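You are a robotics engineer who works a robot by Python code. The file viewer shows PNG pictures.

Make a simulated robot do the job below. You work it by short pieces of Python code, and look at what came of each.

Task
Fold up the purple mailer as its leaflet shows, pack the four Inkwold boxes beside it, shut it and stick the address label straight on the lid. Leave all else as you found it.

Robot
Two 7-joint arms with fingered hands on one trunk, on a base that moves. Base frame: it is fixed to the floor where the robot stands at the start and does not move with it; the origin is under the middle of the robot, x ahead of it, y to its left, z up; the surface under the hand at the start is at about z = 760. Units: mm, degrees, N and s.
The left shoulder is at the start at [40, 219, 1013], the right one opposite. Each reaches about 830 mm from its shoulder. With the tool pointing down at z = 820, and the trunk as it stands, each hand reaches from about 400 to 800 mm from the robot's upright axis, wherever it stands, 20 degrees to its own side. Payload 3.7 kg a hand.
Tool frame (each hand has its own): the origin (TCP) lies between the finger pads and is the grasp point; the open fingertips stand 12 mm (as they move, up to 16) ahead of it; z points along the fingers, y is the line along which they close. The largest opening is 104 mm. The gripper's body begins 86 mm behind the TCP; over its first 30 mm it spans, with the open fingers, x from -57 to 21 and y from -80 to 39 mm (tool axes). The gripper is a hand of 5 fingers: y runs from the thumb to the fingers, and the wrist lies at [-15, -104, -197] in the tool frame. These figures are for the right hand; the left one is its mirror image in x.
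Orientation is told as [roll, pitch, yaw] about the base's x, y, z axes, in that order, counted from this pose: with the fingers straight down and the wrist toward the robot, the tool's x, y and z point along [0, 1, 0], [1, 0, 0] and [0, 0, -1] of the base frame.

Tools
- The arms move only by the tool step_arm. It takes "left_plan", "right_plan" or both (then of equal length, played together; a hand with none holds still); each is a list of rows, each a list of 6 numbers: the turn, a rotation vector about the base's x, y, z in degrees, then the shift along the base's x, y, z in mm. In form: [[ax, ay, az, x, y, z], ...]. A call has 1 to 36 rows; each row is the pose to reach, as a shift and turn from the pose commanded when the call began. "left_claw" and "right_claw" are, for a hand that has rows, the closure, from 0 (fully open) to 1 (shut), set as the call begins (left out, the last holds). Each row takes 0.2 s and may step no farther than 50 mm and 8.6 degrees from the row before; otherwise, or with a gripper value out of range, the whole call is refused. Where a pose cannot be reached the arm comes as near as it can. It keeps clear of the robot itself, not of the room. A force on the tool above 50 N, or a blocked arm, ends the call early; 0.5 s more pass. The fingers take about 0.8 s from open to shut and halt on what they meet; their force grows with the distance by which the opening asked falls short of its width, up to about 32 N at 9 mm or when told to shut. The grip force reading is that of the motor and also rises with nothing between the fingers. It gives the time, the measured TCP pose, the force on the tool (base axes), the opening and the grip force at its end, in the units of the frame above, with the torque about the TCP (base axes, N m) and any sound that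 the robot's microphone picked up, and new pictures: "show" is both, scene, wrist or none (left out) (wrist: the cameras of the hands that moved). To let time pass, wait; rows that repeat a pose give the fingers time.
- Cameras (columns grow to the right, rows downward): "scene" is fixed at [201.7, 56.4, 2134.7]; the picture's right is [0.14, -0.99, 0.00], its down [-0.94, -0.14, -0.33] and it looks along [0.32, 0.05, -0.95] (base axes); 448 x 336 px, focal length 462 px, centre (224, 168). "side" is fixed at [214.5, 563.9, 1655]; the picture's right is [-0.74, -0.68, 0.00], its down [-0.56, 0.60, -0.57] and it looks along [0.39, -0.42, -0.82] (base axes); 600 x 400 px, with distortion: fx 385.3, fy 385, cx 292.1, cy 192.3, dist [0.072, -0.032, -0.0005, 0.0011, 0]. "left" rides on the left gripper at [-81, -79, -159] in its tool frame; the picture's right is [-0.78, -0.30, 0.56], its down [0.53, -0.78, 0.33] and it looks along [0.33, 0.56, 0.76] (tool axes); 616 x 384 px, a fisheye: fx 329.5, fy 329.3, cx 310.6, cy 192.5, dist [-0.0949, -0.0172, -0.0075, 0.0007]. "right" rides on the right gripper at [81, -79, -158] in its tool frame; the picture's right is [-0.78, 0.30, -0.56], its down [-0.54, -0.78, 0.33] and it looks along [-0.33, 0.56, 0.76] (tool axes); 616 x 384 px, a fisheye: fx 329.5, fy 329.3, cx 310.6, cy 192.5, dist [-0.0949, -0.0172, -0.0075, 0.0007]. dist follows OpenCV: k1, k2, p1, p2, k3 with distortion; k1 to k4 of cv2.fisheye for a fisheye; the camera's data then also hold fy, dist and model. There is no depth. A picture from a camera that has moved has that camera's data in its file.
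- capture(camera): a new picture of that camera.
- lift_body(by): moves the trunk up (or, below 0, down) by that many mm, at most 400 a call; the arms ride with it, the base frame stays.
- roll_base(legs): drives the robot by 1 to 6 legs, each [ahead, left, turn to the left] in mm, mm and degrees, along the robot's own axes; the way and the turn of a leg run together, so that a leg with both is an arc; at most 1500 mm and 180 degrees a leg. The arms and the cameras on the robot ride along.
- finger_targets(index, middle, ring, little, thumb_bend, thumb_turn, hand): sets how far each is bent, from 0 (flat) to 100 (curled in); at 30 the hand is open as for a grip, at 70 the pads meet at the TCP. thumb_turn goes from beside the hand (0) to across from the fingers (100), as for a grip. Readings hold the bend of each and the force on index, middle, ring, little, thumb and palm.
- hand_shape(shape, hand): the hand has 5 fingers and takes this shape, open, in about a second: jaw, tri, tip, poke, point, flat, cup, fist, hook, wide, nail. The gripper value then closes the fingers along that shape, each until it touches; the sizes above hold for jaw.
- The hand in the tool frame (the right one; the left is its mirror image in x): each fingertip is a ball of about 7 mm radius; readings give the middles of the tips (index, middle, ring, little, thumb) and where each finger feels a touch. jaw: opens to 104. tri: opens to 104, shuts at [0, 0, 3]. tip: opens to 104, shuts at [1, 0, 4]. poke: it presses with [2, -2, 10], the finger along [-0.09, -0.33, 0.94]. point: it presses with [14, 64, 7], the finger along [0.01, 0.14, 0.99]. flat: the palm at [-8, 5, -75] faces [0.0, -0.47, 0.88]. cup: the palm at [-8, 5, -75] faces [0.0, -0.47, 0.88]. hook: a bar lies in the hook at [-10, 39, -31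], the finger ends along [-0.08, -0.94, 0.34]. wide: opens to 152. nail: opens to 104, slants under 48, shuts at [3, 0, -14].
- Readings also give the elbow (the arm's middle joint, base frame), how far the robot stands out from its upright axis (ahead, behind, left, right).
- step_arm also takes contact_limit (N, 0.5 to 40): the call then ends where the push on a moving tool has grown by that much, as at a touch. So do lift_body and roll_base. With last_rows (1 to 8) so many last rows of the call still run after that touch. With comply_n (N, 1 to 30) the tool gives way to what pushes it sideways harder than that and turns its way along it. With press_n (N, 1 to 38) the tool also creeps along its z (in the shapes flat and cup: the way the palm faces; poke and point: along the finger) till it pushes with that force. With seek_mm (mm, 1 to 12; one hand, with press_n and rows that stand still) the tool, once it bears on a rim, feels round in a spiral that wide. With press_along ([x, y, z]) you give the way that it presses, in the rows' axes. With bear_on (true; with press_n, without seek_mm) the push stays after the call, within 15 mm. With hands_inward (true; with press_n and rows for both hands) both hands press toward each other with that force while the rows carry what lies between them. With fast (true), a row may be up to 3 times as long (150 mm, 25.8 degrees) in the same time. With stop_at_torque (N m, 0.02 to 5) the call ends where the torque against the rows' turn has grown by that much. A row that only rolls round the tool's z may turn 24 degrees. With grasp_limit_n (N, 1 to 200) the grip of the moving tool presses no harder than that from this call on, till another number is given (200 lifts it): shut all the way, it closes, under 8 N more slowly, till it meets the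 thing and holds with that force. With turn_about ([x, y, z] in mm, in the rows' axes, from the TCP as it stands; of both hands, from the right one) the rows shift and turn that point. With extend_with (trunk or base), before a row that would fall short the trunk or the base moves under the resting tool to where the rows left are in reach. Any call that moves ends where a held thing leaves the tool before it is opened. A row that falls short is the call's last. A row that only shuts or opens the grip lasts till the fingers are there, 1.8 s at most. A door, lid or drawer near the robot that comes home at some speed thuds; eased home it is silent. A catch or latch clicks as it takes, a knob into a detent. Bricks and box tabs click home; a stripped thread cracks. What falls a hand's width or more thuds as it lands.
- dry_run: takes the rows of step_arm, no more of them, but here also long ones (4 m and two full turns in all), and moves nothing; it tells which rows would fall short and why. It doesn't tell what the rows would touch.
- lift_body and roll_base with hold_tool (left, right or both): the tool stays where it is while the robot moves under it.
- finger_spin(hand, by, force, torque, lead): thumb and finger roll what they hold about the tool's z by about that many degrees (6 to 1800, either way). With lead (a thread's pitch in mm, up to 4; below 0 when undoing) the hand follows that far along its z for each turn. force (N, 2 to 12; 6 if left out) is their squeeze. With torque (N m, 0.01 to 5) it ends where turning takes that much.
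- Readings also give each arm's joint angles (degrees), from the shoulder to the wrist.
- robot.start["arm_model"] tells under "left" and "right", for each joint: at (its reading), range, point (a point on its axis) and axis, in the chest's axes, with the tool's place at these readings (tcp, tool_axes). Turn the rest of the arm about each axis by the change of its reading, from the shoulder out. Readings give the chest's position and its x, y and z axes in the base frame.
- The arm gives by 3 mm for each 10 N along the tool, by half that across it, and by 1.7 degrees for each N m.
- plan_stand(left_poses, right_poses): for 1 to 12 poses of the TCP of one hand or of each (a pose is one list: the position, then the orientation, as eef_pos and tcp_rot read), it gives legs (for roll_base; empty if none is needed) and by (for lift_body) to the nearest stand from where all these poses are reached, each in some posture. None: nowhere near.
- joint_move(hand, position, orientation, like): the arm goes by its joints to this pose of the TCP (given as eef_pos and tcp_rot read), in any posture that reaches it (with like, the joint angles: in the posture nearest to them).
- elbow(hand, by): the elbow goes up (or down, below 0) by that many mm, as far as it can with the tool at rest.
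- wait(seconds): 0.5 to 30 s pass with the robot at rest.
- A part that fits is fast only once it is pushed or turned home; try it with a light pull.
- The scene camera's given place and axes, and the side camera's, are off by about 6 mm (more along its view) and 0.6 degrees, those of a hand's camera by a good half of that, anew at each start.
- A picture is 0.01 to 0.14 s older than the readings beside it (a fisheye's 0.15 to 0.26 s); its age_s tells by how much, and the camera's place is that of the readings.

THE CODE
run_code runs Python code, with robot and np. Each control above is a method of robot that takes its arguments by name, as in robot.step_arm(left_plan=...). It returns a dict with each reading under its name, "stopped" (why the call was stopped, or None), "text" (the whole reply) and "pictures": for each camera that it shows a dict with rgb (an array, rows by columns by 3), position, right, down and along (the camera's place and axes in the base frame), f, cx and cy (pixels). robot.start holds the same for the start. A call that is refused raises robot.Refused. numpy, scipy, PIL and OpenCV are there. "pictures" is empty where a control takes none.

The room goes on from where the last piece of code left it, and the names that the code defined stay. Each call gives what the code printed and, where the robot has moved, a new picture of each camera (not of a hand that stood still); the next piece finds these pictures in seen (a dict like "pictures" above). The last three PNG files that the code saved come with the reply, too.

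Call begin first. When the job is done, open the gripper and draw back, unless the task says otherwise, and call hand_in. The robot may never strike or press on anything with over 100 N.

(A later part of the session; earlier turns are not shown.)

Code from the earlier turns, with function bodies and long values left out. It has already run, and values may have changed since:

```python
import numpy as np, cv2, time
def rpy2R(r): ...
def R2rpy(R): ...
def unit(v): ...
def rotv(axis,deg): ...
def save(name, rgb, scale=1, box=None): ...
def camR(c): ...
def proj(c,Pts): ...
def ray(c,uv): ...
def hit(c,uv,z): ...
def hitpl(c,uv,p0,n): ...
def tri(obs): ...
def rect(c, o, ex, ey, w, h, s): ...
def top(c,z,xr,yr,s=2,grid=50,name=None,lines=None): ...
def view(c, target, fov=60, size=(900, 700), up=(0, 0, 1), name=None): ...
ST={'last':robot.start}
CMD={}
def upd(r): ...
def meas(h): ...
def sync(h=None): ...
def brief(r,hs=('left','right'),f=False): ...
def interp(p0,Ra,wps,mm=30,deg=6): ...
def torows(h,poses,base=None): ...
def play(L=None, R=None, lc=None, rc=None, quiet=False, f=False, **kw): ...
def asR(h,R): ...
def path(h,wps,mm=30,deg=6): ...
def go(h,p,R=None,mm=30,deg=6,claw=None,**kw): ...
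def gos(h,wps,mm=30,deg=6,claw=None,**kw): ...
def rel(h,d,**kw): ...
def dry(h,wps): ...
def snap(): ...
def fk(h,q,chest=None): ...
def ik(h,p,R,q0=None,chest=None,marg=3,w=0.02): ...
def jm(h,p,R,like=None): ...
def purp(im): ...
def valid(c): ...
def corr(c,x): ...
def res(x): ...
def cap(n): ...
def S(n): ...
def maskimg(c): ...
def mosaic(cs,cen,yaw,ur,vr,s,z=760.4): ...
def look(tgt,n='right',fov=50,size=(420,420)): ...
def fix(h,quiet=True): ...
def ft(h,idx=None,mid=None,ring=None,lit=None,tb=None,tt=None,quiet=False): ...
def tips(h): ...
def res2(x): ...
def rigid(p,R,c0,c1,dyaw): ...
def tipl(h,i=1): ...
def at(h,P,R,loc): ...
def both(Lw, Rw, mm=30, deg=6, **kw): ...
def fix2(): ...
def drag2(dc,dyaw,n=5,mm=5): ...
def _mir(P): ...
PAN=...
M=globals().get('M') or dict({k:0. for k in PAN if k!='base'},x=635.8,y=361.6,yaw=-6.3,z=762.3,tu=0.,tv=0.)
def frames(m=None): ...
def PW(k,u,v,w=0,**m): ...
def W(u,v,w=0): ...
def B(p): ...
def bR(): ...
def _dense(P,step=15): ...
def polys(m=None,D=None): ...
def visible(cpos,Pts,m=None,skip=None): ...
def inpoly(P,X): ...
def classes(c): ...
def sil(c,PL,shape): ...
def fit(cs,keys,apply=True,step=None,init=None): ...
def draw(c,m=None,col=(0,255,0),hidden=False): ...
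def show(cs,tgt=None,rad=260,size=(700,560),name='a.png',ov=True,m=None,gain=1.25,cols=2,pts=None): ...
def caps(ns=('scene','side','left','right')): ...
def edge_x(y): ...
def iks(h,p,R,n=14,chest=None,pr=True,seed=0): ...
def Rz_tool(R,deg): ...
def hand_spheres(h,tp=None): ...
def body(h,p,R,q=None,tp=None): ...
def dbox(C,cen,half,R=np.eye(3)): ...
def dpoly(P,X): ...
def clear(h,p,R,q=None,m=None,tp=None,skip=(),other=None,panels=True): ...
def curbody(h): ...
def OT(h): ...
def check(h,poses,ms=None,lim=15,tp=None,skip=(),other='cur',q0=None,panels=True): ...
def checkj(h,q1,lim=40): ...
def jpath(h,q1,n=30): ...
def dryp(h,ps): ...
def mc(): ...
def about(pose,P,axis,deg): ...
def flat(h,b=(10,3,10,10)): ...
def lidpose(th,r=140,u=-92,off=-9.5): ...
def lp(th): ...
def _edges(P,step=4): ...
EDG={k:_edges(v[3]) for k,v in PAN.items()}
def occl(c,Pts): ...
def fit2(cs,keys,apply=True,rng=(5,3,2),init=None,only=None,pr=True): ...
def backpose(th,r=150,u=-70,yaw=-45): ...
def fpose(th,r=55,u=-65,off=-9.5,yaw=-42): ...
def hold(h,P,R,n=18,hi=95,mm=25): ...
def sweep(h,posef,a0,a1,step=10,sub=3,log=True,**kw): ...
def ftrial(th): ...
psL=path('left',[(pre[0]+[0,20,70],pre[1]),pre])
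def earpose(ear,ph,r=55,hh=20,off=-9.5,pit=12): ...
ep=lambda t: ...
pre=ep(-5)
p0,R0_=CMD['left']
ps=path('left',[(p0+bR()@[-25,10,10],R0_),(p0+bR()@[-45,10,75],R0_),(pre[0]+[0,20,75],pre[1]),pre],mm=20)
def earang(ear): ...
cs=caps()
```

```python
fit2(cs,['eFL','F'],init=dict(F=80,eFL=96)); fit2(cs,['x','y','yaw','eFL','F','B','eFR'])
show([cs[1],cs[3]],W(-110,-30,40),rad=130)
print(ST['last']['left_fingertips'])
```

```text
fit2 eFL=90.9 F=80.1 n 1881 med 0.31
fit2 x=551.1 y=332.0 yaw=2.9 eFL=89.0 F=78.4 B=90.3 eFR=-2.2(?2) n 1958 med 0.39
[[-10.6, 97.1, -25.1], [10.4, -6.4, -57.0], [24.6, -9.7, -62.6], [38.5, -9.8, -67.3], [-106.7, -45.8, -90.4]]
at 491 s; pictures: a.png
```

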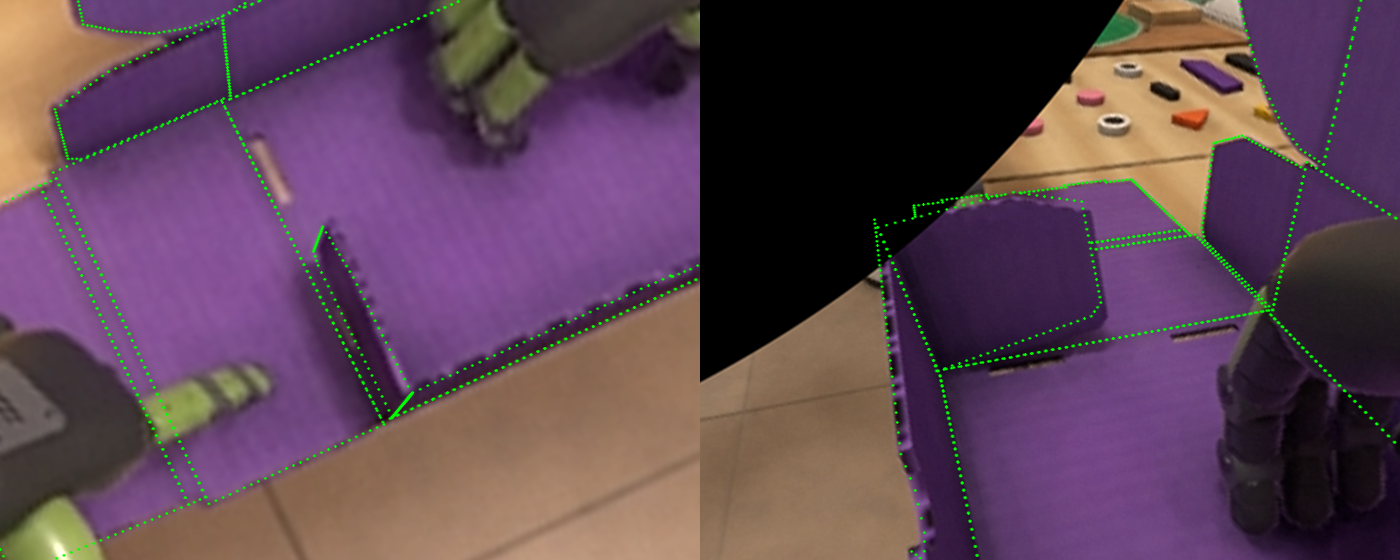

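```python
M.update(x=549,y=334.3,yaw=2.7,F=81,eFL=92,eFR=0,z=762.3)
NOM={'left':np.array(ST['last']['left_fingertips']),'right':np.array(ST['last']['right_fingertips'])}
NOM['left'][0]=[-12,96,-24.5]
def tipl(h,i=1): return NOM[h][i]
def setnom(h):
    r=upd(robot.wait(seconds=.5)); NOM[h]=np.array(r[h+'_fingertips']); print(h,r[h+'_bend'],r[h+'_fingertips'])
def opose(ph,r=45,hh=48):
    P=PW('eFL',-(113.4+r),-(74+hh),9,eFL=ph)
    return at('left',P,[0,np.interp(ph,[0,90],[28,36]),np.interp(ph,[-20,90],[-45,-75])],tipl('left',0))
pre=opose(106); p0,R0_=CMD['left']
ps=path('left',[(p0+[0,15,80],R0_),(pre[0]+[0,0,50],pre[1]),pre],mm=20); q=check('left',ps,lim=20)
phs=np.arange(104,-20,-6.)
check('left',[opose(t) for t in phs],ms=[dict(eFL=min(t,92)) for t in phs],lim=20,q0=q)
if dryp('left',ps+[opose(t) for t in phs]):
    r=play(L=ps,quiet=True); fix('left')
    r=sweep('left',opose,106,-14,step=20,sub=4)
    r=play(L=[opose(t) for t in np.linspace(-10,35,8)],quiet=True); r=rel('left',[0,0,55],quiet=True)
    cs=caps(); fit(cs,['eFL'],init=dict(eFL=10)); fit2(cs,['eFL','F'])
    show([cs[1],cs[3]],W(-110,-30,40),rad=130)
```

```text
left n=14 ikerr 0 (14, 'J6', 10) [ 78.  29. -75.  81.  79. -96. -24.] eFL:9(f0@13)
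left n=21 ikerr 0 (19, 'J6', 3) [ 69.  52. -70. 111.  77. -88.  10.] eFL:-2(f0@2)
every row is in reach
86 F [0.6 0.1 0.1] ff [0.1 0.  0.  0.1 0.  0. ] oF [-0.8 -1.9 19.6] []
66 F [0.4 0.4 0.2] ff [0.2 0.  0.1 0.1 0.  0. ] oF [-0.8 -0.4 20. ] []
46 F [ 1.4  1.3 -0.4] ff [0.4 0.  0.  0.  0.  0. ] oF [-0.8  0.4 20.2] []
26 F [ 0.2  0.2 -0.3] ff [0.4 0.1 0.  0.1 0.1 0.1] oF [-1.  -0.9 20.1] []
6 F [0.1 0.3 0.1] ff [0.5 0.  0.1 0.  0.1 0. ] oF [-0.9 -0.6 20.1] []
-14 F [-0.2  1.4 -0.6] ff [0.4 0.1 0.1 0.1 0.  0. ] oF [-1.8  0.4 20.1] []
fit {'eFL': 2.0} 35042
fit2 eFL=1.5 F=80.0 n 1689 med 0.42
at 508 s; pictures: scene, left, side, a.png
```

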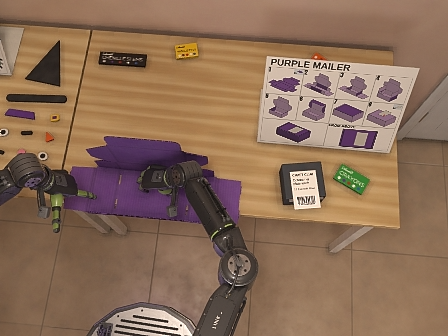

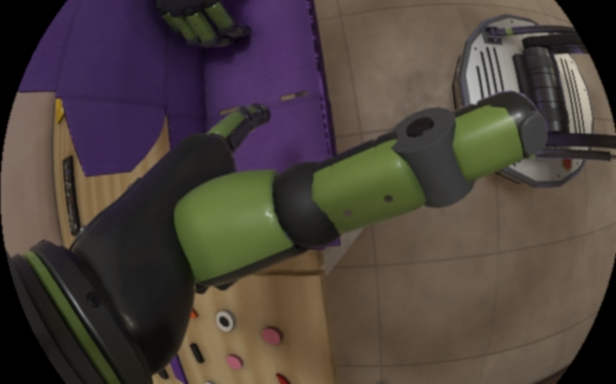

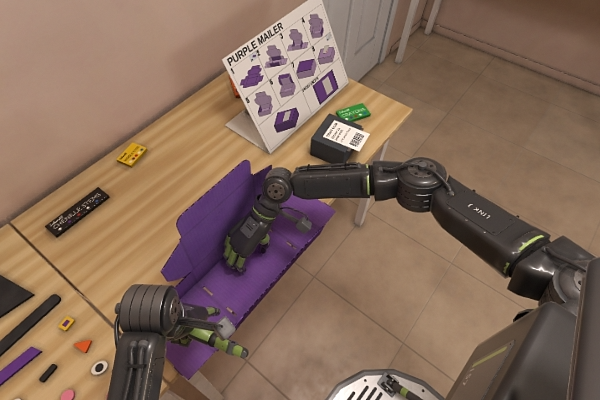

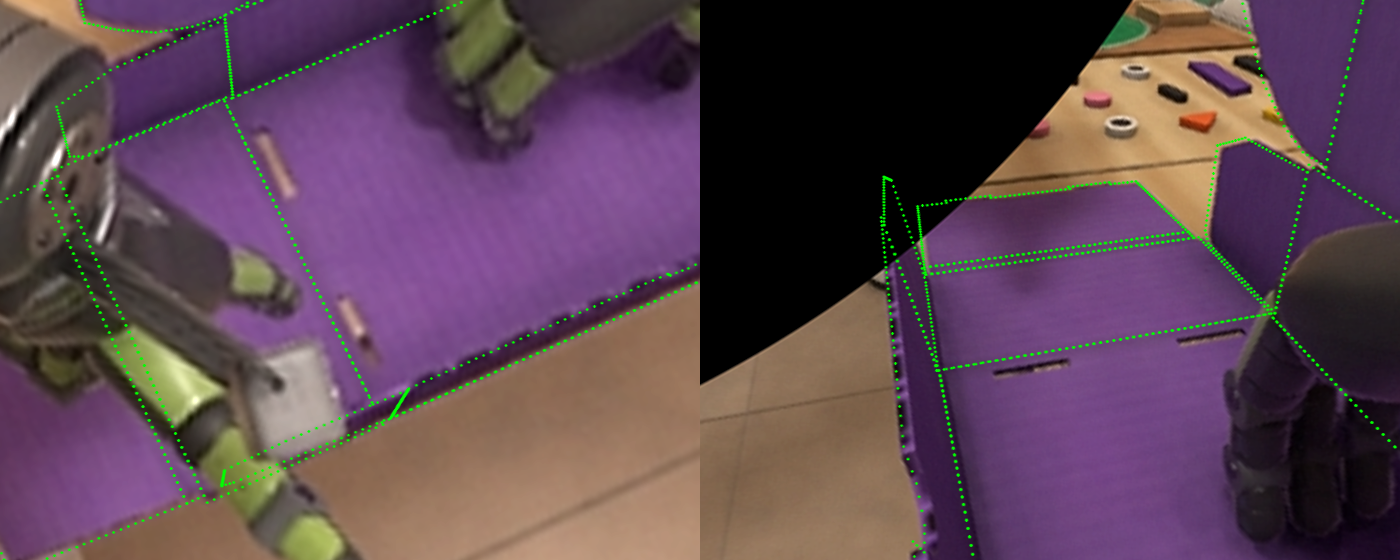

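```python
def fpose(th,r=55,u=-60,off=-9.5,yaw=-38):
    return at('left',PW('F',u,-74-r,off,F=th),[0,-12,yaw],tipl('left',0))
pre=fpose(66); p0,R0_=CMD['left']
ps=path('left',[(p0+bR()@[-20,-75,10],R0_),(pre[0]+bR()@[-20,-30,40],pre[1]),pre],mm=20); q=check('left',ps,lim=20)
check('left',[fpose(t) for t in range(66,128,6)],ms=[dict(F=max(t,80)) for t in range(66,128,6)],lim=20,q0=q)
def ftrial(th):
    r=play(L=[fpose(t) for t in np.linspace(68,th,14)]+[fpose(th)]*2,quiet=True); print(th,r['left_finger forces'],B(tips('left'))[0])
    r=play(L=[fpose(t) for t in np.linspace(th,66,10)]+[fpose(66)]*3,quiet=True)
    cs=caps(); fit(cs,['F'],step=(4,2,1)); fit2(cs,['F','eFL']); return cs
if dryp('left',ps+[fpose(120)]):
    r=play(L=ps,quiet=True); fix('left')
    th=108
    for i in range(4):
        cs=ftrial(th)
        if M['F']>86.5: break
        th+=float(np.clip(88.5-M['F'],2,7))
    show([cs[2],cs[3]],W(-80,-50,40),rad=130)
```

```text
left n=16 ikerr 0 (3, 'J4', 12) [ 37.  56. -68. 131.  23. -50.  43.] F:15(tip0@15)
left n=11 ikerr 0 (13, 'J4', 0) [ 44.  52. -68. 120.  33. -47.  36.] F:2(tip0@3)
every row is in reach
108 [1.2, 0.0, 0.0, 0.0, 0.1, 0.2] [-60.8 -63.6  52.4]
fit {'F': 92.0} 29363
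fit2 F=90.8 eFL=0.3 n 1811 med 0.37
at 520 s; pictures: scene, left, side, a.png
```

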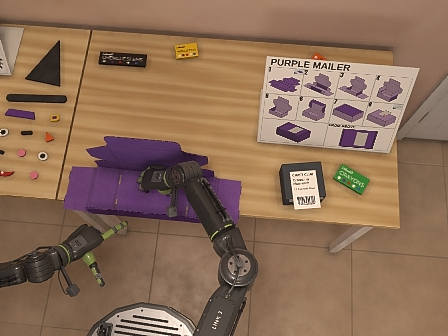

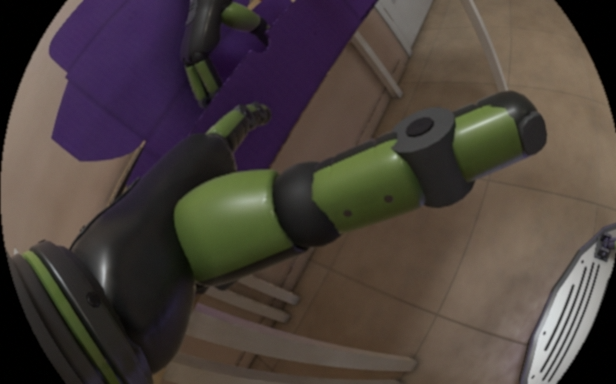

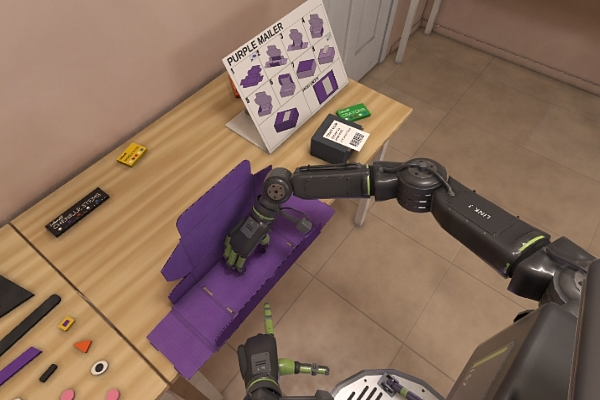

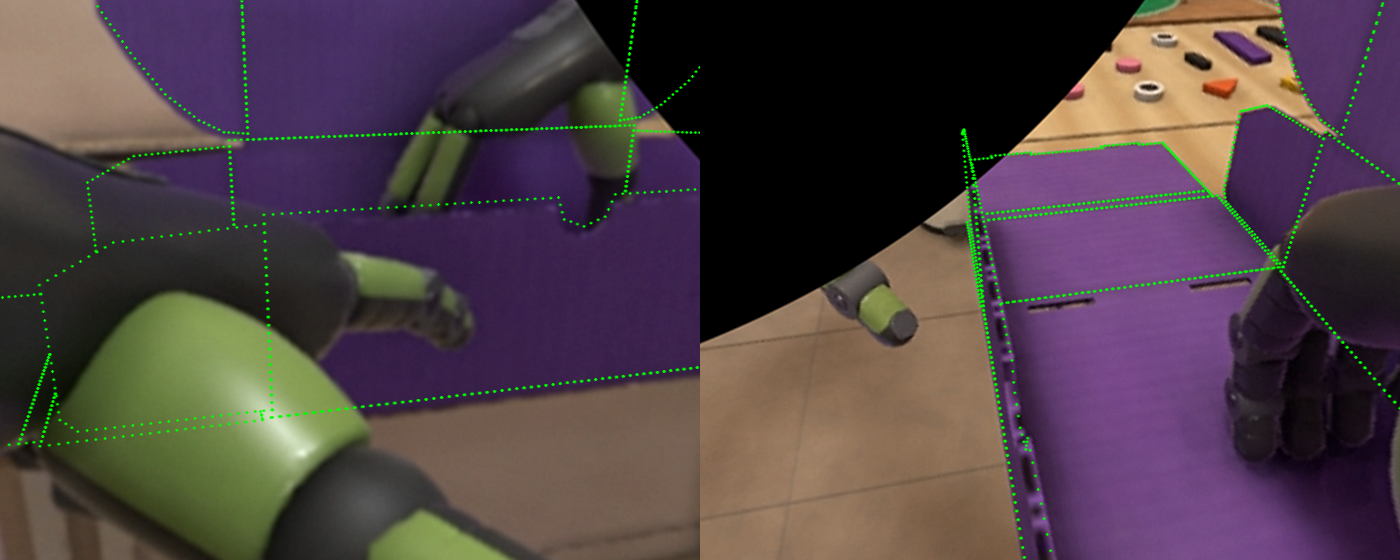

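```python
def doear(ear,th,a0=-15,r_=45,approach=True,hh=20):
    h='left' if ear[2]=='L' else 'right'; K=h[0].upper()
    ep=lambda t: earpose(ear,t,r=r_,hh=hh)
    r=sweep(h,ep,a0,th,step=25,sub=5); r=play(**{K:[ep(th)]*2},quiet=True); print('at end',np.round(earang(ear)))
    r=play(**{K:[ep(t) for t in np.linspace(th,52,11)]},quiet=True)
    cs=caps(); fit(cs,[ear],init={ear:80}); fit2(cs,[ear,'F','B']); return cs
pre=earpose('eFL',-20,r=45)
ps=path('left',[(pre[0]+bR()@[20,-15,10],pre[1]),pre],mm=20); check('left',ps,lim=15)
r=play(L=ps,quiet=True); fix('left')
cs=doear('eFL',102,a0=-20)
show([cs[2],cs[3]],W(-110,-30,40),rad=130)
```

```text
left n=7 ikerr 0 (14, 'J4', 0) [ 57.  63. -71. 116.  73. -62.  -0.] 
4 F [ 0.1  1.1 -0.4] ff [0.  0.  0.1 0.1 0.  0. ] oF [-1.1  0.7 20.8] []
29 F [-0.4  0.7  0. ] ff [0.2 0.1 0.  0.1 0.1 0. ] oF [-0.4 -0.2 21.3] []
53 F [-0.4 -0.6  0.3] ff [0.7 0.  0.  0.  0.  0. ] oF [-1.5  0.6 19.7] []
78 F [-0.  -0.4 -0.3] ff [0.4 0.  0.  0.  0.  0. ] oF [-1.7  0.2 20.5] []
102 F [-0.3 -0.4 -0.6] ff [0.7 0.  0.  0.  0.  0. ] oF [-1.  -0.2 20. ] []
at end [92. 53. 16.]
fit {'eFL': 80} 36694
fit2 eFL=76.7 F=90.3 B=89.8 n 1695 med 0.31
at 536 s; pictures: scene, left, side, a.png
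```

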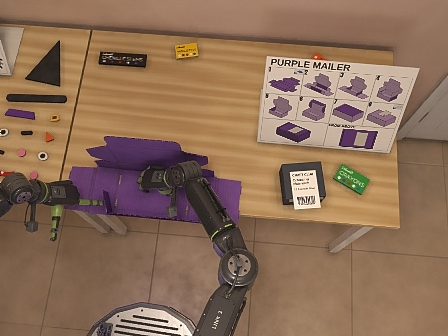

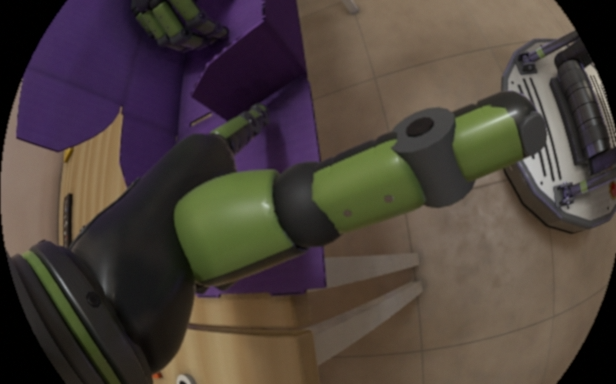

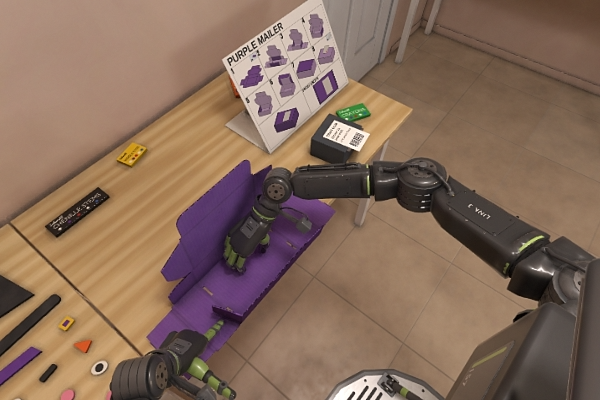

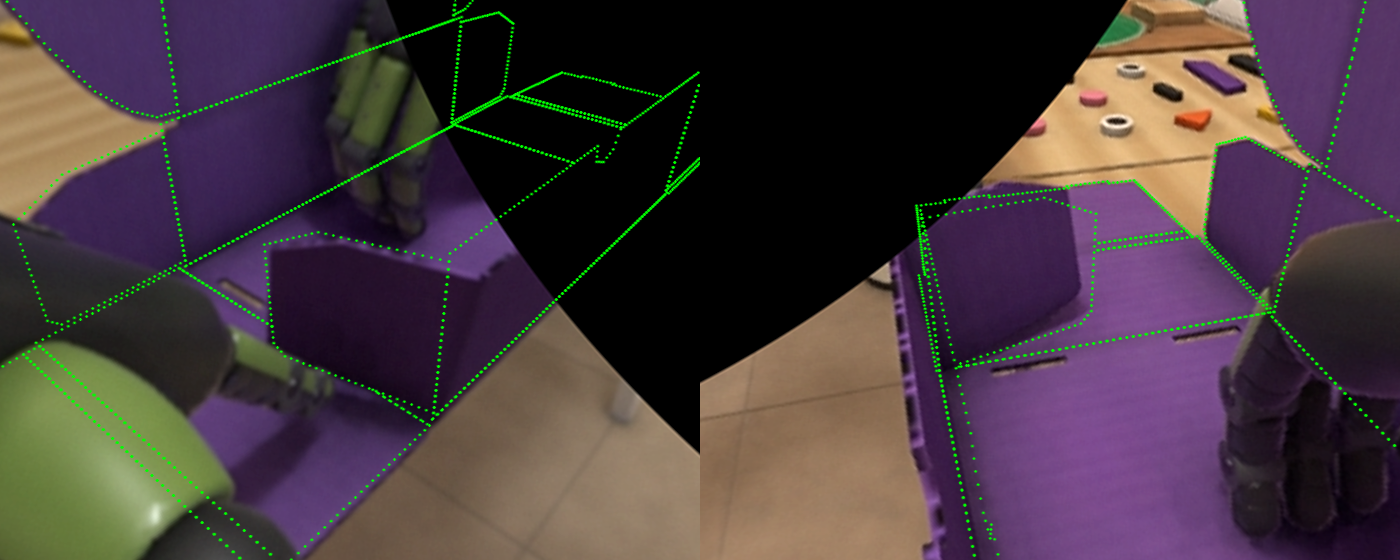

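```python
for f0 in (78,84,90):
    m=fit2(cs,['F','eFL'],init=dict(F=f0,eFL=72),apply=False,only=['F','eFL','eFR'])
fit2(cs,['F','eFL'],init=dict(F=81,eFL=72),only=['F','eFL','eFR'])
show([cs[1],cs[3]],W(-60,-50,40),rad=170)
r=upd(robot.wait(seconds=10)); cs=caps(); fit2(cs,['F','eFL'],only=['F','eFL','eFR'])
```

```text
fit2 F=77.1 eFL=70.6 n 534 med 0.55
fit2 F=81.4 eFL=72.8 n 536 med 0.45
fit2 F=88.5 eFL=68.1 n 415 med 0.49
fit2 F=81.4 eFL=72.8 n 544 med 0.46
fit2 F=81.4 eFL=72.2 n 544 med 0.41
at 546 s; pictures: scene, side, a.png
```

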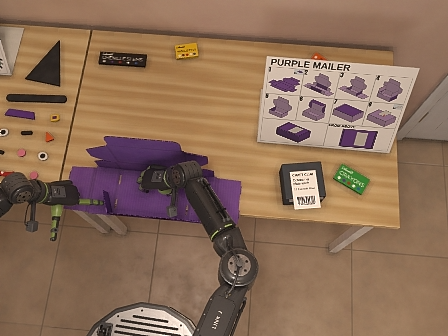

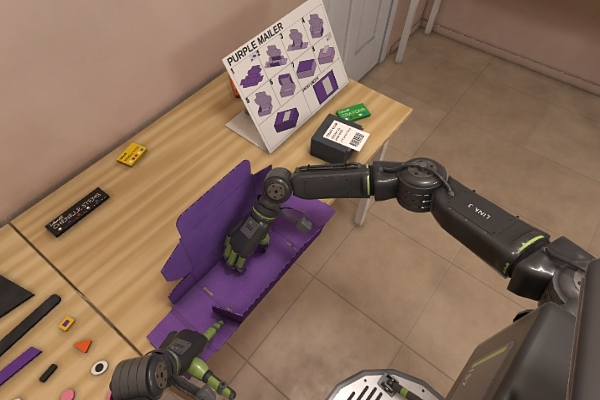

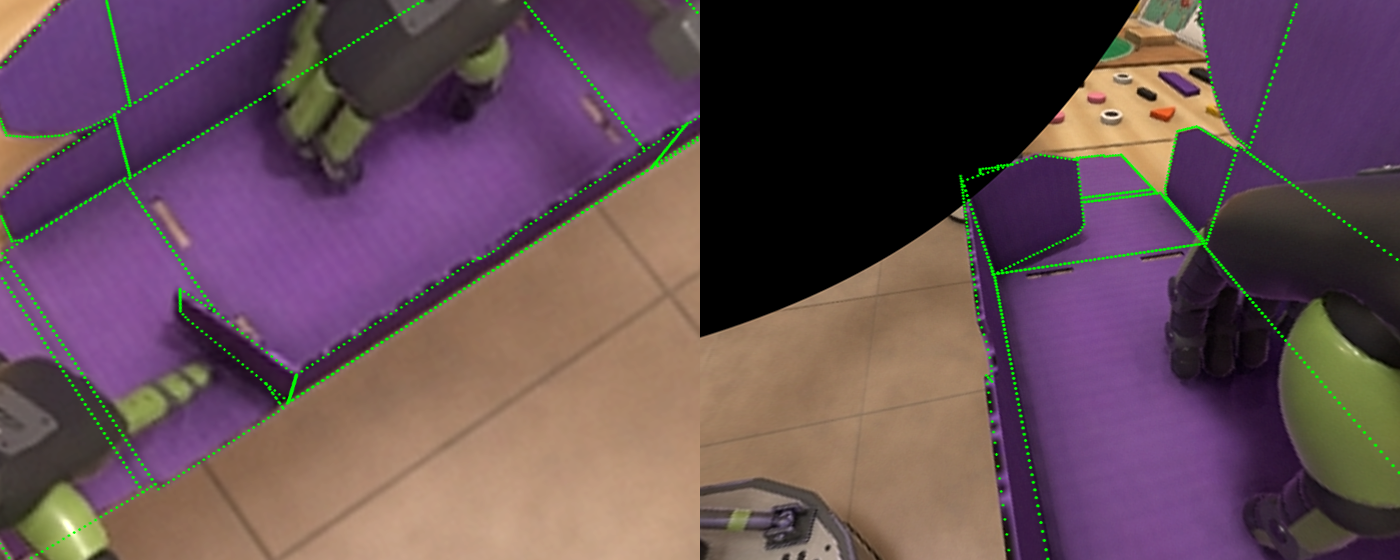

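```python
cs=doear('eFL',118,a0=55)
fit2(cs,['F','eFL'],init=dict(F=81),only=['F','eFL','eFR'])
pre=fpose(66)
ps=path('left',[earpose('eFL',10,r=55),earpose('eFL',-25,r=45),(pre[0]+bR()@[-20,-15,0],pre[1]),pre],mm=20); check('left',ps,lim=15)
r=play(L=ps,quiet=True); fix('left')
r=sweep('left',fpose,74,96,step=4,sub=2)
r=sweep('left',fpose,96,72,step=4,sub=2)
cs=caps()
def fitF(cs,key='F',cand=(78,82,86,90),extra=(),only=None):
    best=None
    for f0 in cand:
        m=fit2(cs,[key]+list(extra),init={key:f0},apply=False,only=only,pr=False,rng=(3,2)); print(key,f0,'->',[round(m[k],1) for k in [key]+list(extra)],end='; ')
    print()
fitF(cs,only=['F','eFR'])
show([cs[1],cs[3]],W(-60,-50,40),rad=170)
```

```text
76 F [-0.1 -0.5 -0.7] ff [0.2 0.  0.1 0.1 0.  0. ] oF [ 0.6 -0.9 19. ] []
97 F [ 0.3  0.8 -0.5] ff [0.5 0.1 0.1 0.  0.  0.1] oF [-0.3 -0.9 19.6] []
118 F [-0.8  0.  -0.1] ff [0.8 0.  0.1 0.1 0.  0.1] oF [-0.5 -0.5 19.2] []
at end [120.  48.  21.]
fit {'eFL': 81.5} 31791
fit2 eFL=82.7 F=80.6 B=89.8 n 1928 med 0.30
fit2 F=80.6 eFL=82.7 n 552 med 0.48
left n=12 ikerr 0 (11, 'J4', 9) [ 37.  55. -68. 130.  23. -50.  43.] F:14(tip0@11) SL:13(tip0@0)
78 F [ 0.1  0.8 -0.1] ff [0.  0.1 0.  0.  0.  0. ] oF [-1.2  0.2 19.7] []
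81 F [-0.3  0.6  0.2] ff [0.  0.  0.1 0.  0.1 0. ] oF [-1.3  0.4 19.3] []
85 F [ 0.8 -0.7 -0.8] ff [0.4 0.  0.  0.  0.1 0.1] oF [ 0.4  1.1 18.8] []
89 F [ 0.1 -0.   0.1] ff [0.4 0.  0.1 0.1 0.1 0. ] oF [-1.2  0.4 19.1] []
92 F [ 0.2 -0.2  0. ] ff [0.7 0.1 0.  0.1 0.1 0. ] oF [-1.4  0.9 17.8] []
96 F [ 0.3 -1.6 -0.2] ff [1.7 0.1 0.  0.  0.  0.1] oF [-1.1  0.3 21.4] []
92 F [ 0.1 -0.   0.5] ff [0.1 0.  0.  0.  0.  0. ] oF [-0.6  0.8 20.9] []
88 F [-0.4 -0.2 -0.5] ff [0.  0.  0.1 0.  0.  0.1] oF [-0.5  1.4 20.6] []
84 F [ 0.3 -0.6 -0.1] ff [0.1 0.  0.  0.  0.1 0. ] oF [-1.4  0.4 20.2] []
80 F [ 0.1  1.  -0.2] ff [0.1 0.  0.1 0.  0.  0.1] oF [-1.   1.2 20.2] []
76 F [ 0.1 -0.6  0.7] ff [0.  0.  0.  0.  0.1 0.1] oF [-0.6  0.2 20.9] []
72 F [-0.  -0.2 -0.5] ff [0.  0.1 0.1 0.1 0.  0. ] oF [-1.1  0.3 20.3] []
F 78 -> [76.2]; F 82 -> [79.7]; F 86 -> [87.3]; F 90 -> [89.8];
at 568 s; pictures: scene, left, side, a.png
```

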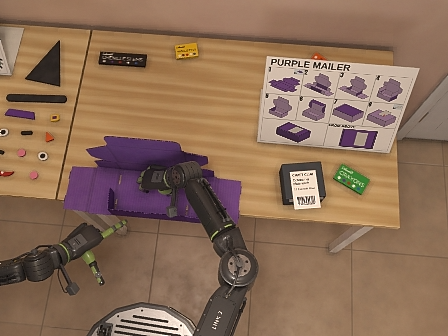

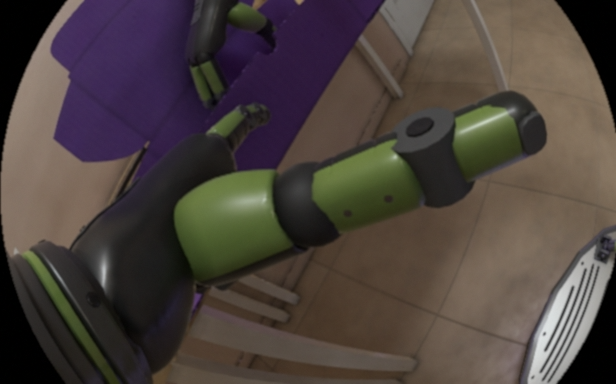

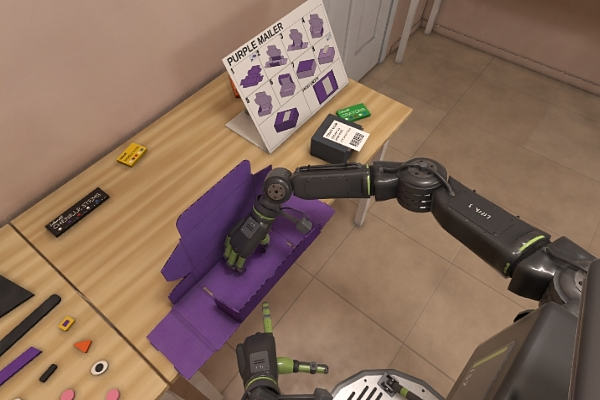

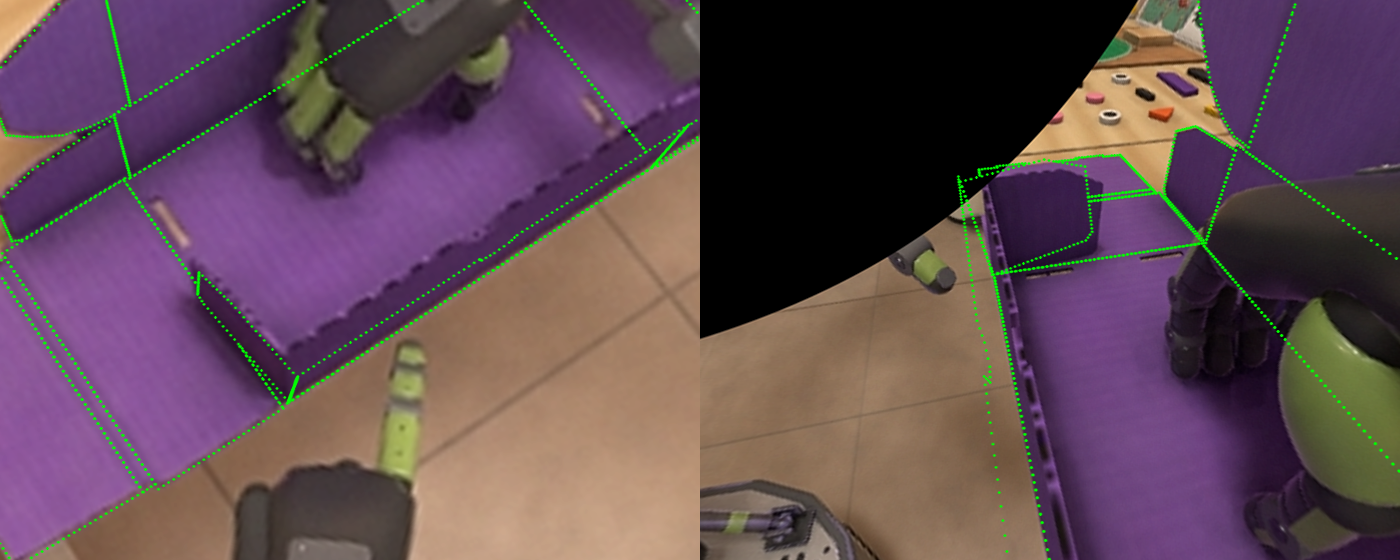

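```python
M['F']=90.5; M['eFL']=83
p0,R0_=CMD['left']
r=gos('left',[(p0+bR()@[-80,-10,50],R0_),([440,690,900],[0,5,-70])],quiet=True)
sync('right'); m0=meas('right')
r=upd(robot.roll_base(legs=[[90,0,0]],hold_tool='right')); sync(); brief(r,f=True); print(r['robot x, y, heading'],meas('right')[0]-m0[0])
r=play(R=[CMD['right']]*5,press_n=16,press_along=[0,0,-1],bear_on=True,quiet=True)
cs=caps(); fit2(cs,['x','y','yaw','F','B','lid','eFL'])
ep=lambda t: earpose('eBL',t,r=45,hh=18)
pre=ep(-18)
psL=path('left',[(pre[0]+bR()@[-70,-20,50],pre[1]),(pre[0]+bR()@[-50,0,10],pre[1]),pre]); q=check('left',psL,lim=25)
phs=np.arange(-15,131,5.)
check('left',[ep(t) for t in phs],ms=[dict(eBL=max(t,0)) for t in phs],lim=25,q0=q)
dryp('left',psL+[ep(t) for t in phs])
```

```text
t=573.0 stop=None
  L p=[529.3 689.6 899.7] rpy=[ -0.2   5.1 -70. ] F=[ 0.5 -0.2 -1.1] w=168.4 g=0.0
    ff=[0.  0.1 0.1 0.1 0.  0. ] bend=[  0. 100. 100. 100.   0.   2.] q=[ 68.2  71.6 -60.7  95.6 107.7 -77.5 -48.3]
  R p=[558.4 318.8 773.9] rpy=[-0.3 -0.1 85.1] F=[ 0.6  2.  23. ] w=53.9 g=0.2
    ff=[ 5.8  0.8  0.   0.  15.8  0. ] bend=[ 49.  49.  48.  48.  50. 100.] q=[ 77.   31.5 -93.9  87.6 101.5 -47.2 -38.8]
[83.2, 351.8, -0.4] [-1.2  1.4 -0.2]
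fit2 x=548.9 y=334.8 yaw=2.6 F=91.9 B=89.2 lid=2.1 eFL=84.5 n 2166 med 0.31
left n=10 ikerr 0 (24, 'J6', 5) [ 73.  26. -71.  40.  96. -85. -90.] table:13(tip0@9) eBL:14(tip0@8) SL:21(tip0@9)
left n=30 ikerr 0 (30, 'J6', 0) [ 63.  47. -72.  99.  79. -66. -18.] table:13(tip0@0) base:12(tip0@23) eFL:20(f0@26) eBL:0(tip0@15) SL:12(tip0@6) fL:16(palm@29)
every row is in reach
at 574 s; pictures: scene, left, side
```

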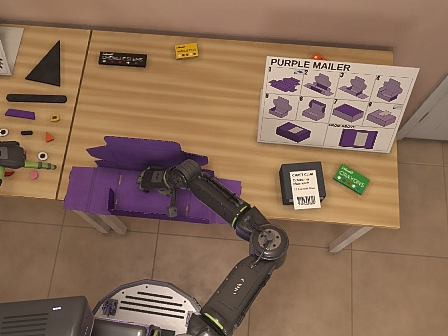

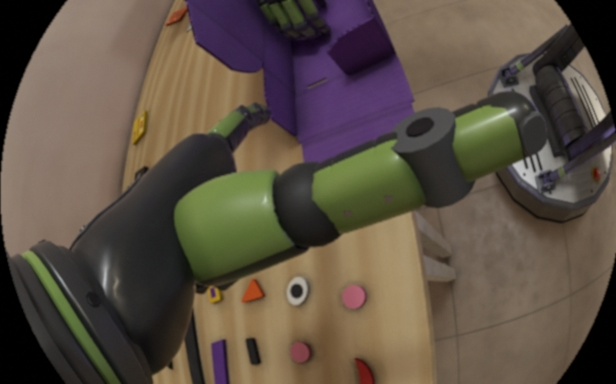

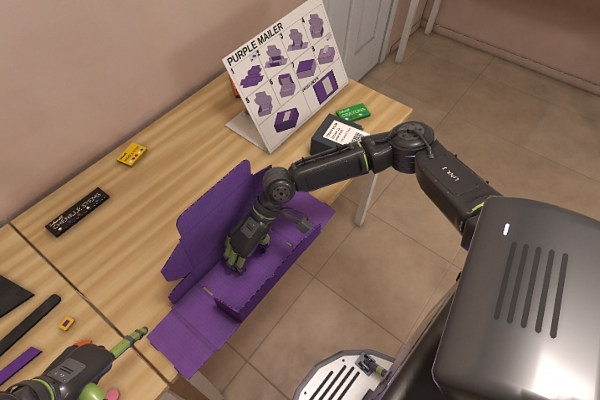

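```python
r=play(L=psL,quiet=True); fix('left')
cs=doear('eBL',128,a0=-18,hh=18)
show([cs[1],cs[2]],W(-100,20,40),rad=150)
```

```text
6 F [-0.5 -0.1  0.5] ff [0.3 0.  0.  0.1 0.1 0.1] oF [-1.5  0.5 16. ] []
31 F [-0.3  1.5  0.7] ff [1.5 0.  0.  0.  0.1 0.1] oF [-1.5  0.7 15.5] []
55 F [-1.2  0.9 -0.4] ff [1.2 0.1 0.  0.1 0.  0.1] oF [-0.6  1.4 15.7] []
79 F [ 0.3 -0.4  0.4] ff [0.7 0.  0.  0.1 0.1 0. ] oF [-1.   0.3 15.9] []
104 F [-0.2 -0.7 -0.3] ff [0.7 0.  0.  0.1 0.  0. ] oF [-1.   1.6 15.9] []
128 F [ 0.2 -0.6  0.6] ff [1.1 0.  0.  0.1 0.  0.1] oF [-0.4  1.3 15.6] []
at end [123.  36.  14.]
fit {'eBL': 76.0} 48276
fit2 eBL=81.5 F=90.8 B=88.8 n 1477 med 0.43
at 592 s; pictures: scene, left, side, a.png
```

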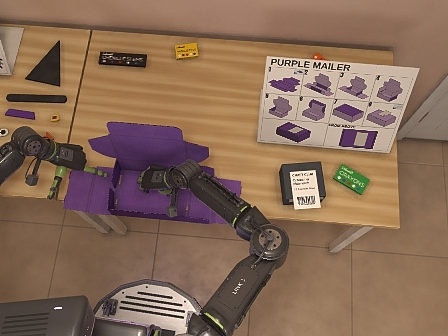

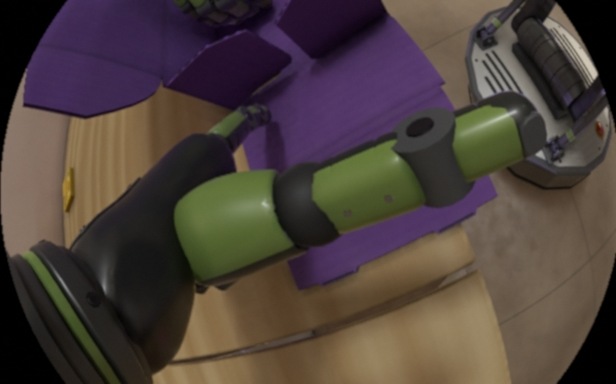

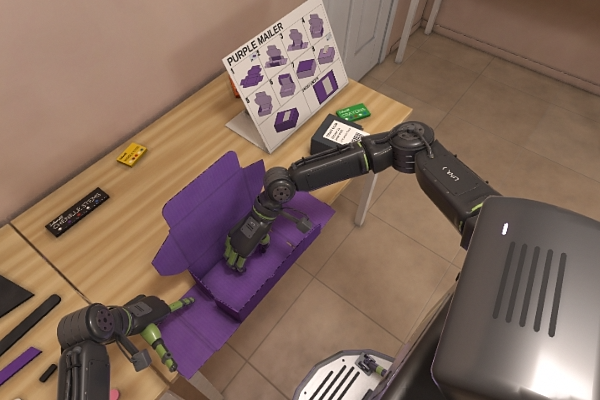

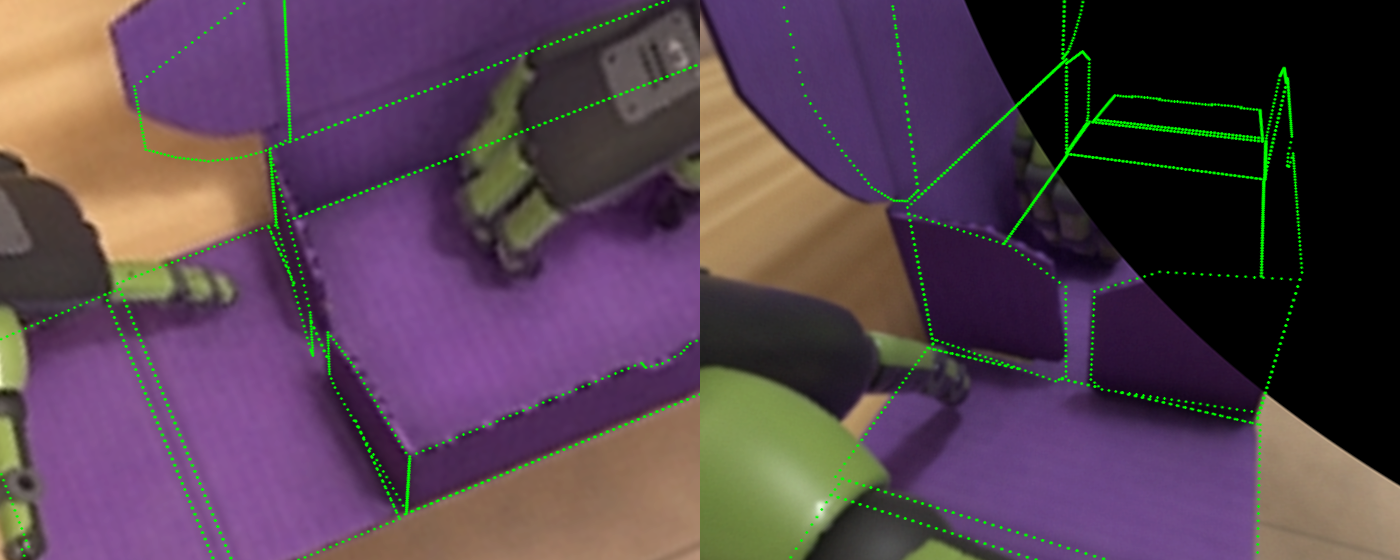

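```python
lib7=r'''
def escore(cs,G,m,only):
    Fm=frames(m); tot=0
    for c,(gx,gy) in zip(cs,G):
        H,Wd=c['rgb'].shape[:2]
        for k in only:
            A,T=EDG[k]; R,t=Fm[k]; Pw=A@R.T+t
            uv=proj(c,Pw); tt=proj(c,Pw+T@R.T)-uv; ln=np.linalg.norm(tt,axis=1)+1e-9
            ok=(uv[:,0]>4)&(uv[:,0]<Wd-4)&(uv[:,1]>4)&(uv[:,1]<H-4)&visible(c['position'],Pw,m,k)
            i=np.clip(uv.astype(int),0,[Wd-1,H-1]); ok&=c['_free'][i[:,1],i[:,0]]
            if not ok.any(): continue
            n=np.c_[-tt[ok,1],tt[ok,0]]/ln[ok,None]; i=i[ok]
            g=np.linalg.norm(gx[i[:,1],i[:,0]]*n[:,:1]+gy[i[:,1],i[:,0]]*n[:,1:],axis=1)
            tot+=((np.minimum(g,.2)-.03)*np.minimum(ln[ok]*1.5,1)).sum()
    return tot
def kids(k):
    out=[k]
    for j,v in PAN.items():
        if v[0] in out: out.append(j)
    return out
def prep(cs):
    G=[]
    for c in cs:
        if '_G' not in c:
            im=np.log(cv2.GaussianBlur(c['rgb'].astype(np.float32),(0,0),1.0)+12)
            c['_G']=(cv2.Sobel(im,cv2.CV_32F,1,0)/8,cv2.Sobel(im,cv2.CV_32F,0,1)/8)
            rgb=cv2.GaussianBlur(c['rgb'],(0,0),.6).astype(np.float32)+1
            pur=(np.log(rgb[...,2]/rgb[...,1])>.22)&(np.log(rgb[...,0]/rgb[...,1])>.12)
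            fr=cv2.dilate(cv2.erode(pur.astype(np.uint8),np.ones((2,2))),np.ones((7,7)))>0
            grn=(rgb[...,1]>rgb[...,0]*1.0)&(rgb[...,1]>rgb[...,2]*1.2)
            fr&=~(cv2.dilate(grn.astype(np.uint8),np.ones((7,7)))>0)
            c['_free']=fr
        G.append(c['_G'])
    return G
def scan(cs,key,lo,hi,st=1.5,only=None,pr=False):
    G=prep(cs); A=np.arange(lo,hi+.01,st); only=only or kids(key)
    sc=np.array([escore(cs,G,dict(M,**{key:a}),only) for a in A]); M[key]=float(A[sc.argmax()])
    if pr: print(key,dict(zip(A,np.round(sc))))
    return M[key]
def est(cs,pose=False,**rg):
    for k,(lo,hi) in rg.items(): scan(cs,k,lo,hi)
    return fit2(cs,(['x','y','yaw'] if pose else [])+list(rg),rng=(3,2))
'''
open('lib7.py','w').write(lib7); exec(lib7)
t=time.time(); est(cs,B=(70,95),F=(76,95),eBL=(65,100),eFL=(65,100)); print(time.time()-t)
p0,R0_=CMD['left']
r=gos('left',[(p0+bR()@[-50,-10,50],R0_),([500,640,920],[0,0,-70])],quiet=True)
sync('right'); r=rel('right',[0,0,10],mm=3,quiet=True); r=gos('right',[(W(20,5,40),None),(W(25,-5,110),None),([470,110,920],[0,8,65])],mm=20,f=True)
upd(robot.hand_shape(shape='jaw',hand='left')); upd(robot.hand_shape(shape='jaw',hand='left'))
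r=go('left',CMD['left'][0],claw=0.45,quiet=True); setnom('left')
for i in range(3): ft('right',0,100,100,100,0,0,quiet=True)
setnom('right')
cs=caps(); est(cs,pose=True,B=(70,95),F=(76,95),eBL=(65,100),eFL=(65,100))
show([cs[1],cs[2]],W(-40,20,40),rad=200)
```

```text
fit2 B=80.8 F=90.8 eBL=85.1 eFL=83.7 n 1882 med 0.36
8.478380918502808
t=598.5 stop=None
  R p=[469.3 108.  909.1] rpy=[ 0.5  7.9 65.1] F=[-0.3  0.7  1.1] w=57.2 g=0.0
    ff=[0.  0.  0.  0.  0.  0.1] bend=[ 48.  48.  48.  48.  48. 100.] q=[ 95.3  72.4 -91.3 118.3 103.9 -65.3 -21.4]
  >> right joints allow a turn about the tool's z of: [180.0, -170.0]
left [48.0, 48.0, 48.0, 48.0, 48.0, 100.0] [[-6.1, 35.8, 4.3], [11.1, 34.8, 4.4], [27.0, 36.9, -0.1], [42.9, 37.6, -12.5], [0.2, -35.5, 2.9]]
right [1.0, 100.0, 100.0, 97.0, 3.0, 0.0] [[11.8, 95.8, -24.7], [-10.5, -6.7, -56.5], [-24.8, -9.4, -63.2], [-35.5, -14.2, -62.0], [106.7, -45.2, -89.7]]
fit2 x=549.0 y=334.4 yaw=2.7 B=80.7 F=91.0 eBL=88.0 eFL=83.1 n 2799 med 0.35
at 607 s; pictures: scene, right, left, side, a.png
```

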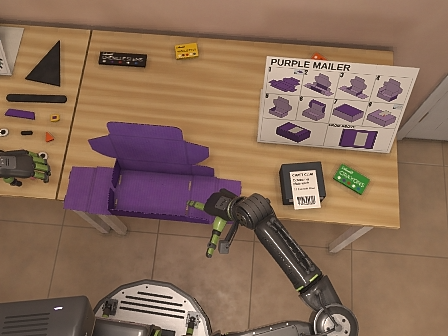

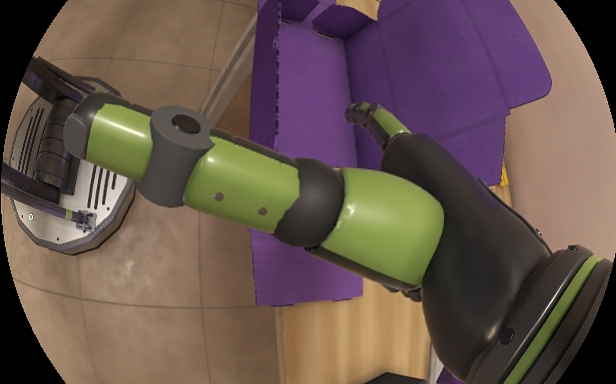

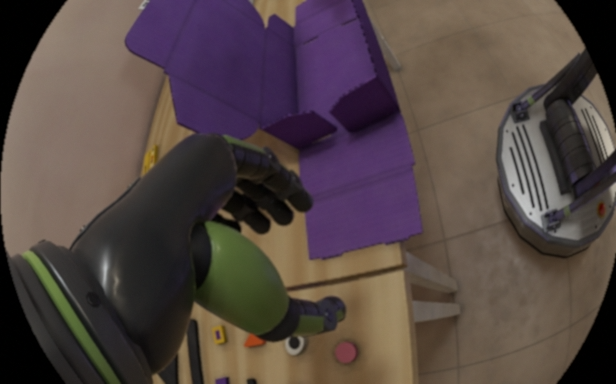

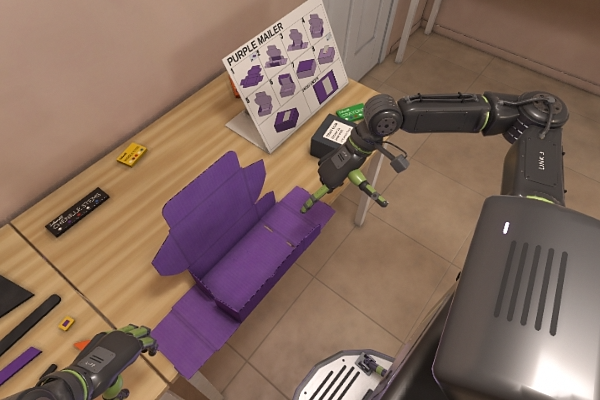

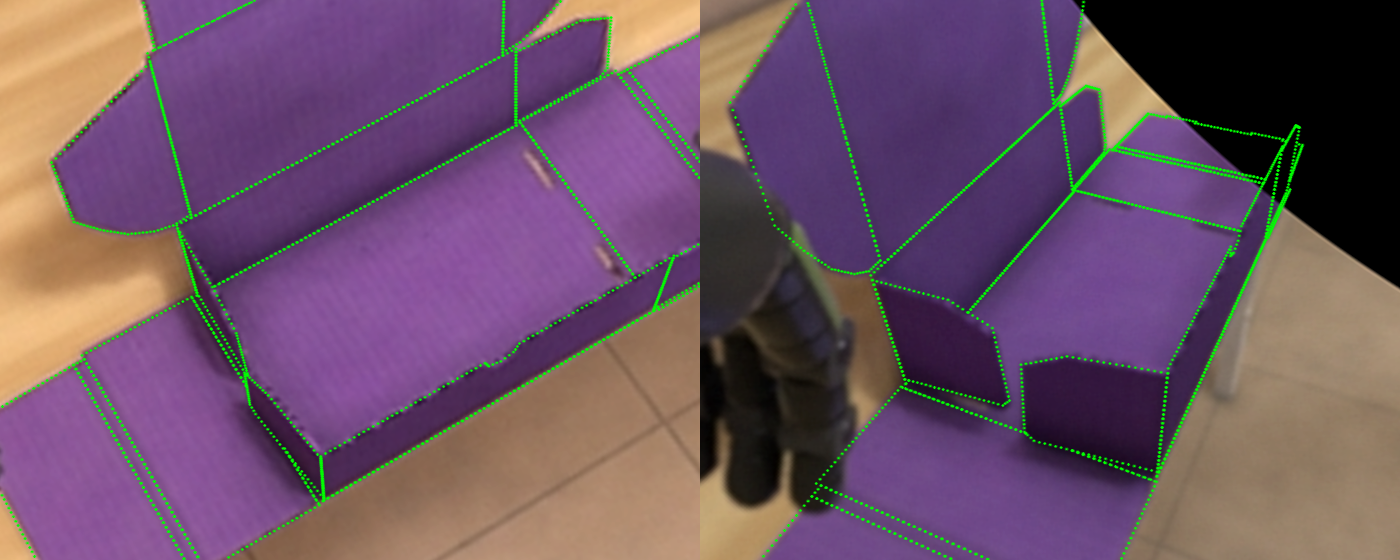

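```python
r=go('right',[430,20,900],[0,8,60],quiet=True)
r=hold('left',W(-15,0,12),[0,0,-78],n=14,hi=110)
ep=lambda t: earpose('eFR',t,r=43)
pre=ep(-20)
ps=path('right',[(pre[0]+[0,-10,70],pre[1]),pre]); q=check('right',ps,lim=20)
phs=np.arange(-15,131,5.)
check('right',[ep(t) for t in phs],ms=[dict(eFR=max(t,0)) for t in phs],lim=20,q0=q)
def doear(ear,th,a0=-20,r_=43,hh=20):
    h='left' if ear[2]=='L' else 'right'; K=h[0].upper()
    ep=lambda t: earpose(ear,t,r=r_,hh=hh)
    r=sweep(h,ep,a0,th,step=25,sub=5); r=play(**{K:[ep(th)]*2},quiet=True); print('at end',np.round(earang(ear)))
    r=play(**{K:[ep(t) for t in np.linspace(th,52,11)]},quiet=True)
    cs=caps(); est(cs,B=(72,95),F=(74,95),**{ear:(10,105)}); return cs
if dryp('right',ps+[ep(t) for t in phs]):
    r=play(R=ps,quiet=True); fix('right')
    cs=doear('eFR',126)
    show([cs[2],cs[3]],W(100,-20,40),rad=150)
```

```text
left n=17 ikerr 0 (35, 'J4', 3) [ 64.  28. -75.  92.  80. -57. -20.] table:10(tip1@16) base:9(tip1@16)
t=616.1 stop=stopped in row 7 (left hand): the force on the tool changed by as much as was asked; the commanded pose now lies on the row's line, as far along as the tool got
  L p=[548.5 347.4 774.7] rpy=[  0.    0.1 -78.1] F=[-0.1  0.1  1. ] w=56.8 g=0.0
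  >> left joints allow a turn about the tool's z of: [140.0, -180.0]
  >> stopped in row 7 (left hand): the force on the tool changed by as much as was asked; the commanded pose now lies on the row's line, as far along as the tool got
t=618.0 stop=None
  L p=[550.4 346.5 775.4] rpy=[  0.2  -0.1 -77.8] F=[-1.7  2.9 16. ] w=59.9 g=2.8
    ff=[3.4 3.7 0.  0.  8.8 0. ] bend=[48. 47. 48. 48. 45. 99.] q=[ 62.5  27.7 -74.4  92.   77.9 -57.2 -20.5]
  >> left joints allow a turn about the tool's z of: [140.0, -180.0]
[[ 23.3   0.6   9.1]
 [ 22.4  18.6   9.7]
 [ 19.9  34.7  13.4]
 [ 17.9  50.5  25.8]
 [-47.8  -4.5   8.4]]
right n=6 ikerr 0 (15, 'J4', 2) [  79.   77. -101.  126.   79.  -50.   -9.] eFR:15(tip0@5)
right n=30 ikerr 0 (19, 'J4', 0) [ 81.  50. -96.  93. 104. -62. -57.] table:14(tip0@18) base:13(tip0@23) eFR:1(tip0@29) SR:13(tip0@6)
every row is in reach
4 F [ 0.1 -0.1  0.1] ff [0.3 0.1 0.1 0.  0.  0. ] oF [ 0.4 -1.8 13.9] []
29 F [ 0.8 -1.   0.7] ff [1.2 0.  0.  0.  0.  0.1] oF [ 0.6 -1.1 14.6] []
53 F [ 0.5 -0.6  0.9] ff [1.1 0.  0.1 0.  0.1 0.1] oF [ 0.5 -0.1 14.9] []
77 F [ 0.1 -0.4 -0.3] ff [0.2 0.  0.  0.  0.  0. ] oF [ 0.7 -1.7 13.4] []
102 F [ 1.   1.4 -0.5] ff [1.3 0.  0.  0.  0.  0.1] oF [ 1.  -2.3 14.3] []
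126 F [0.7 0.2 0.1] ff [0.5 0.1 0.  0.  0.  0.1] oF [ 0.4 -1.4 14.7] []
at end [128.  55.  27.]
fit2 B=80.6 F=84.6 eFR=94.4 n 1765 med 0.34
at 636 s; pictures: scene, right, left, side, a.png
```

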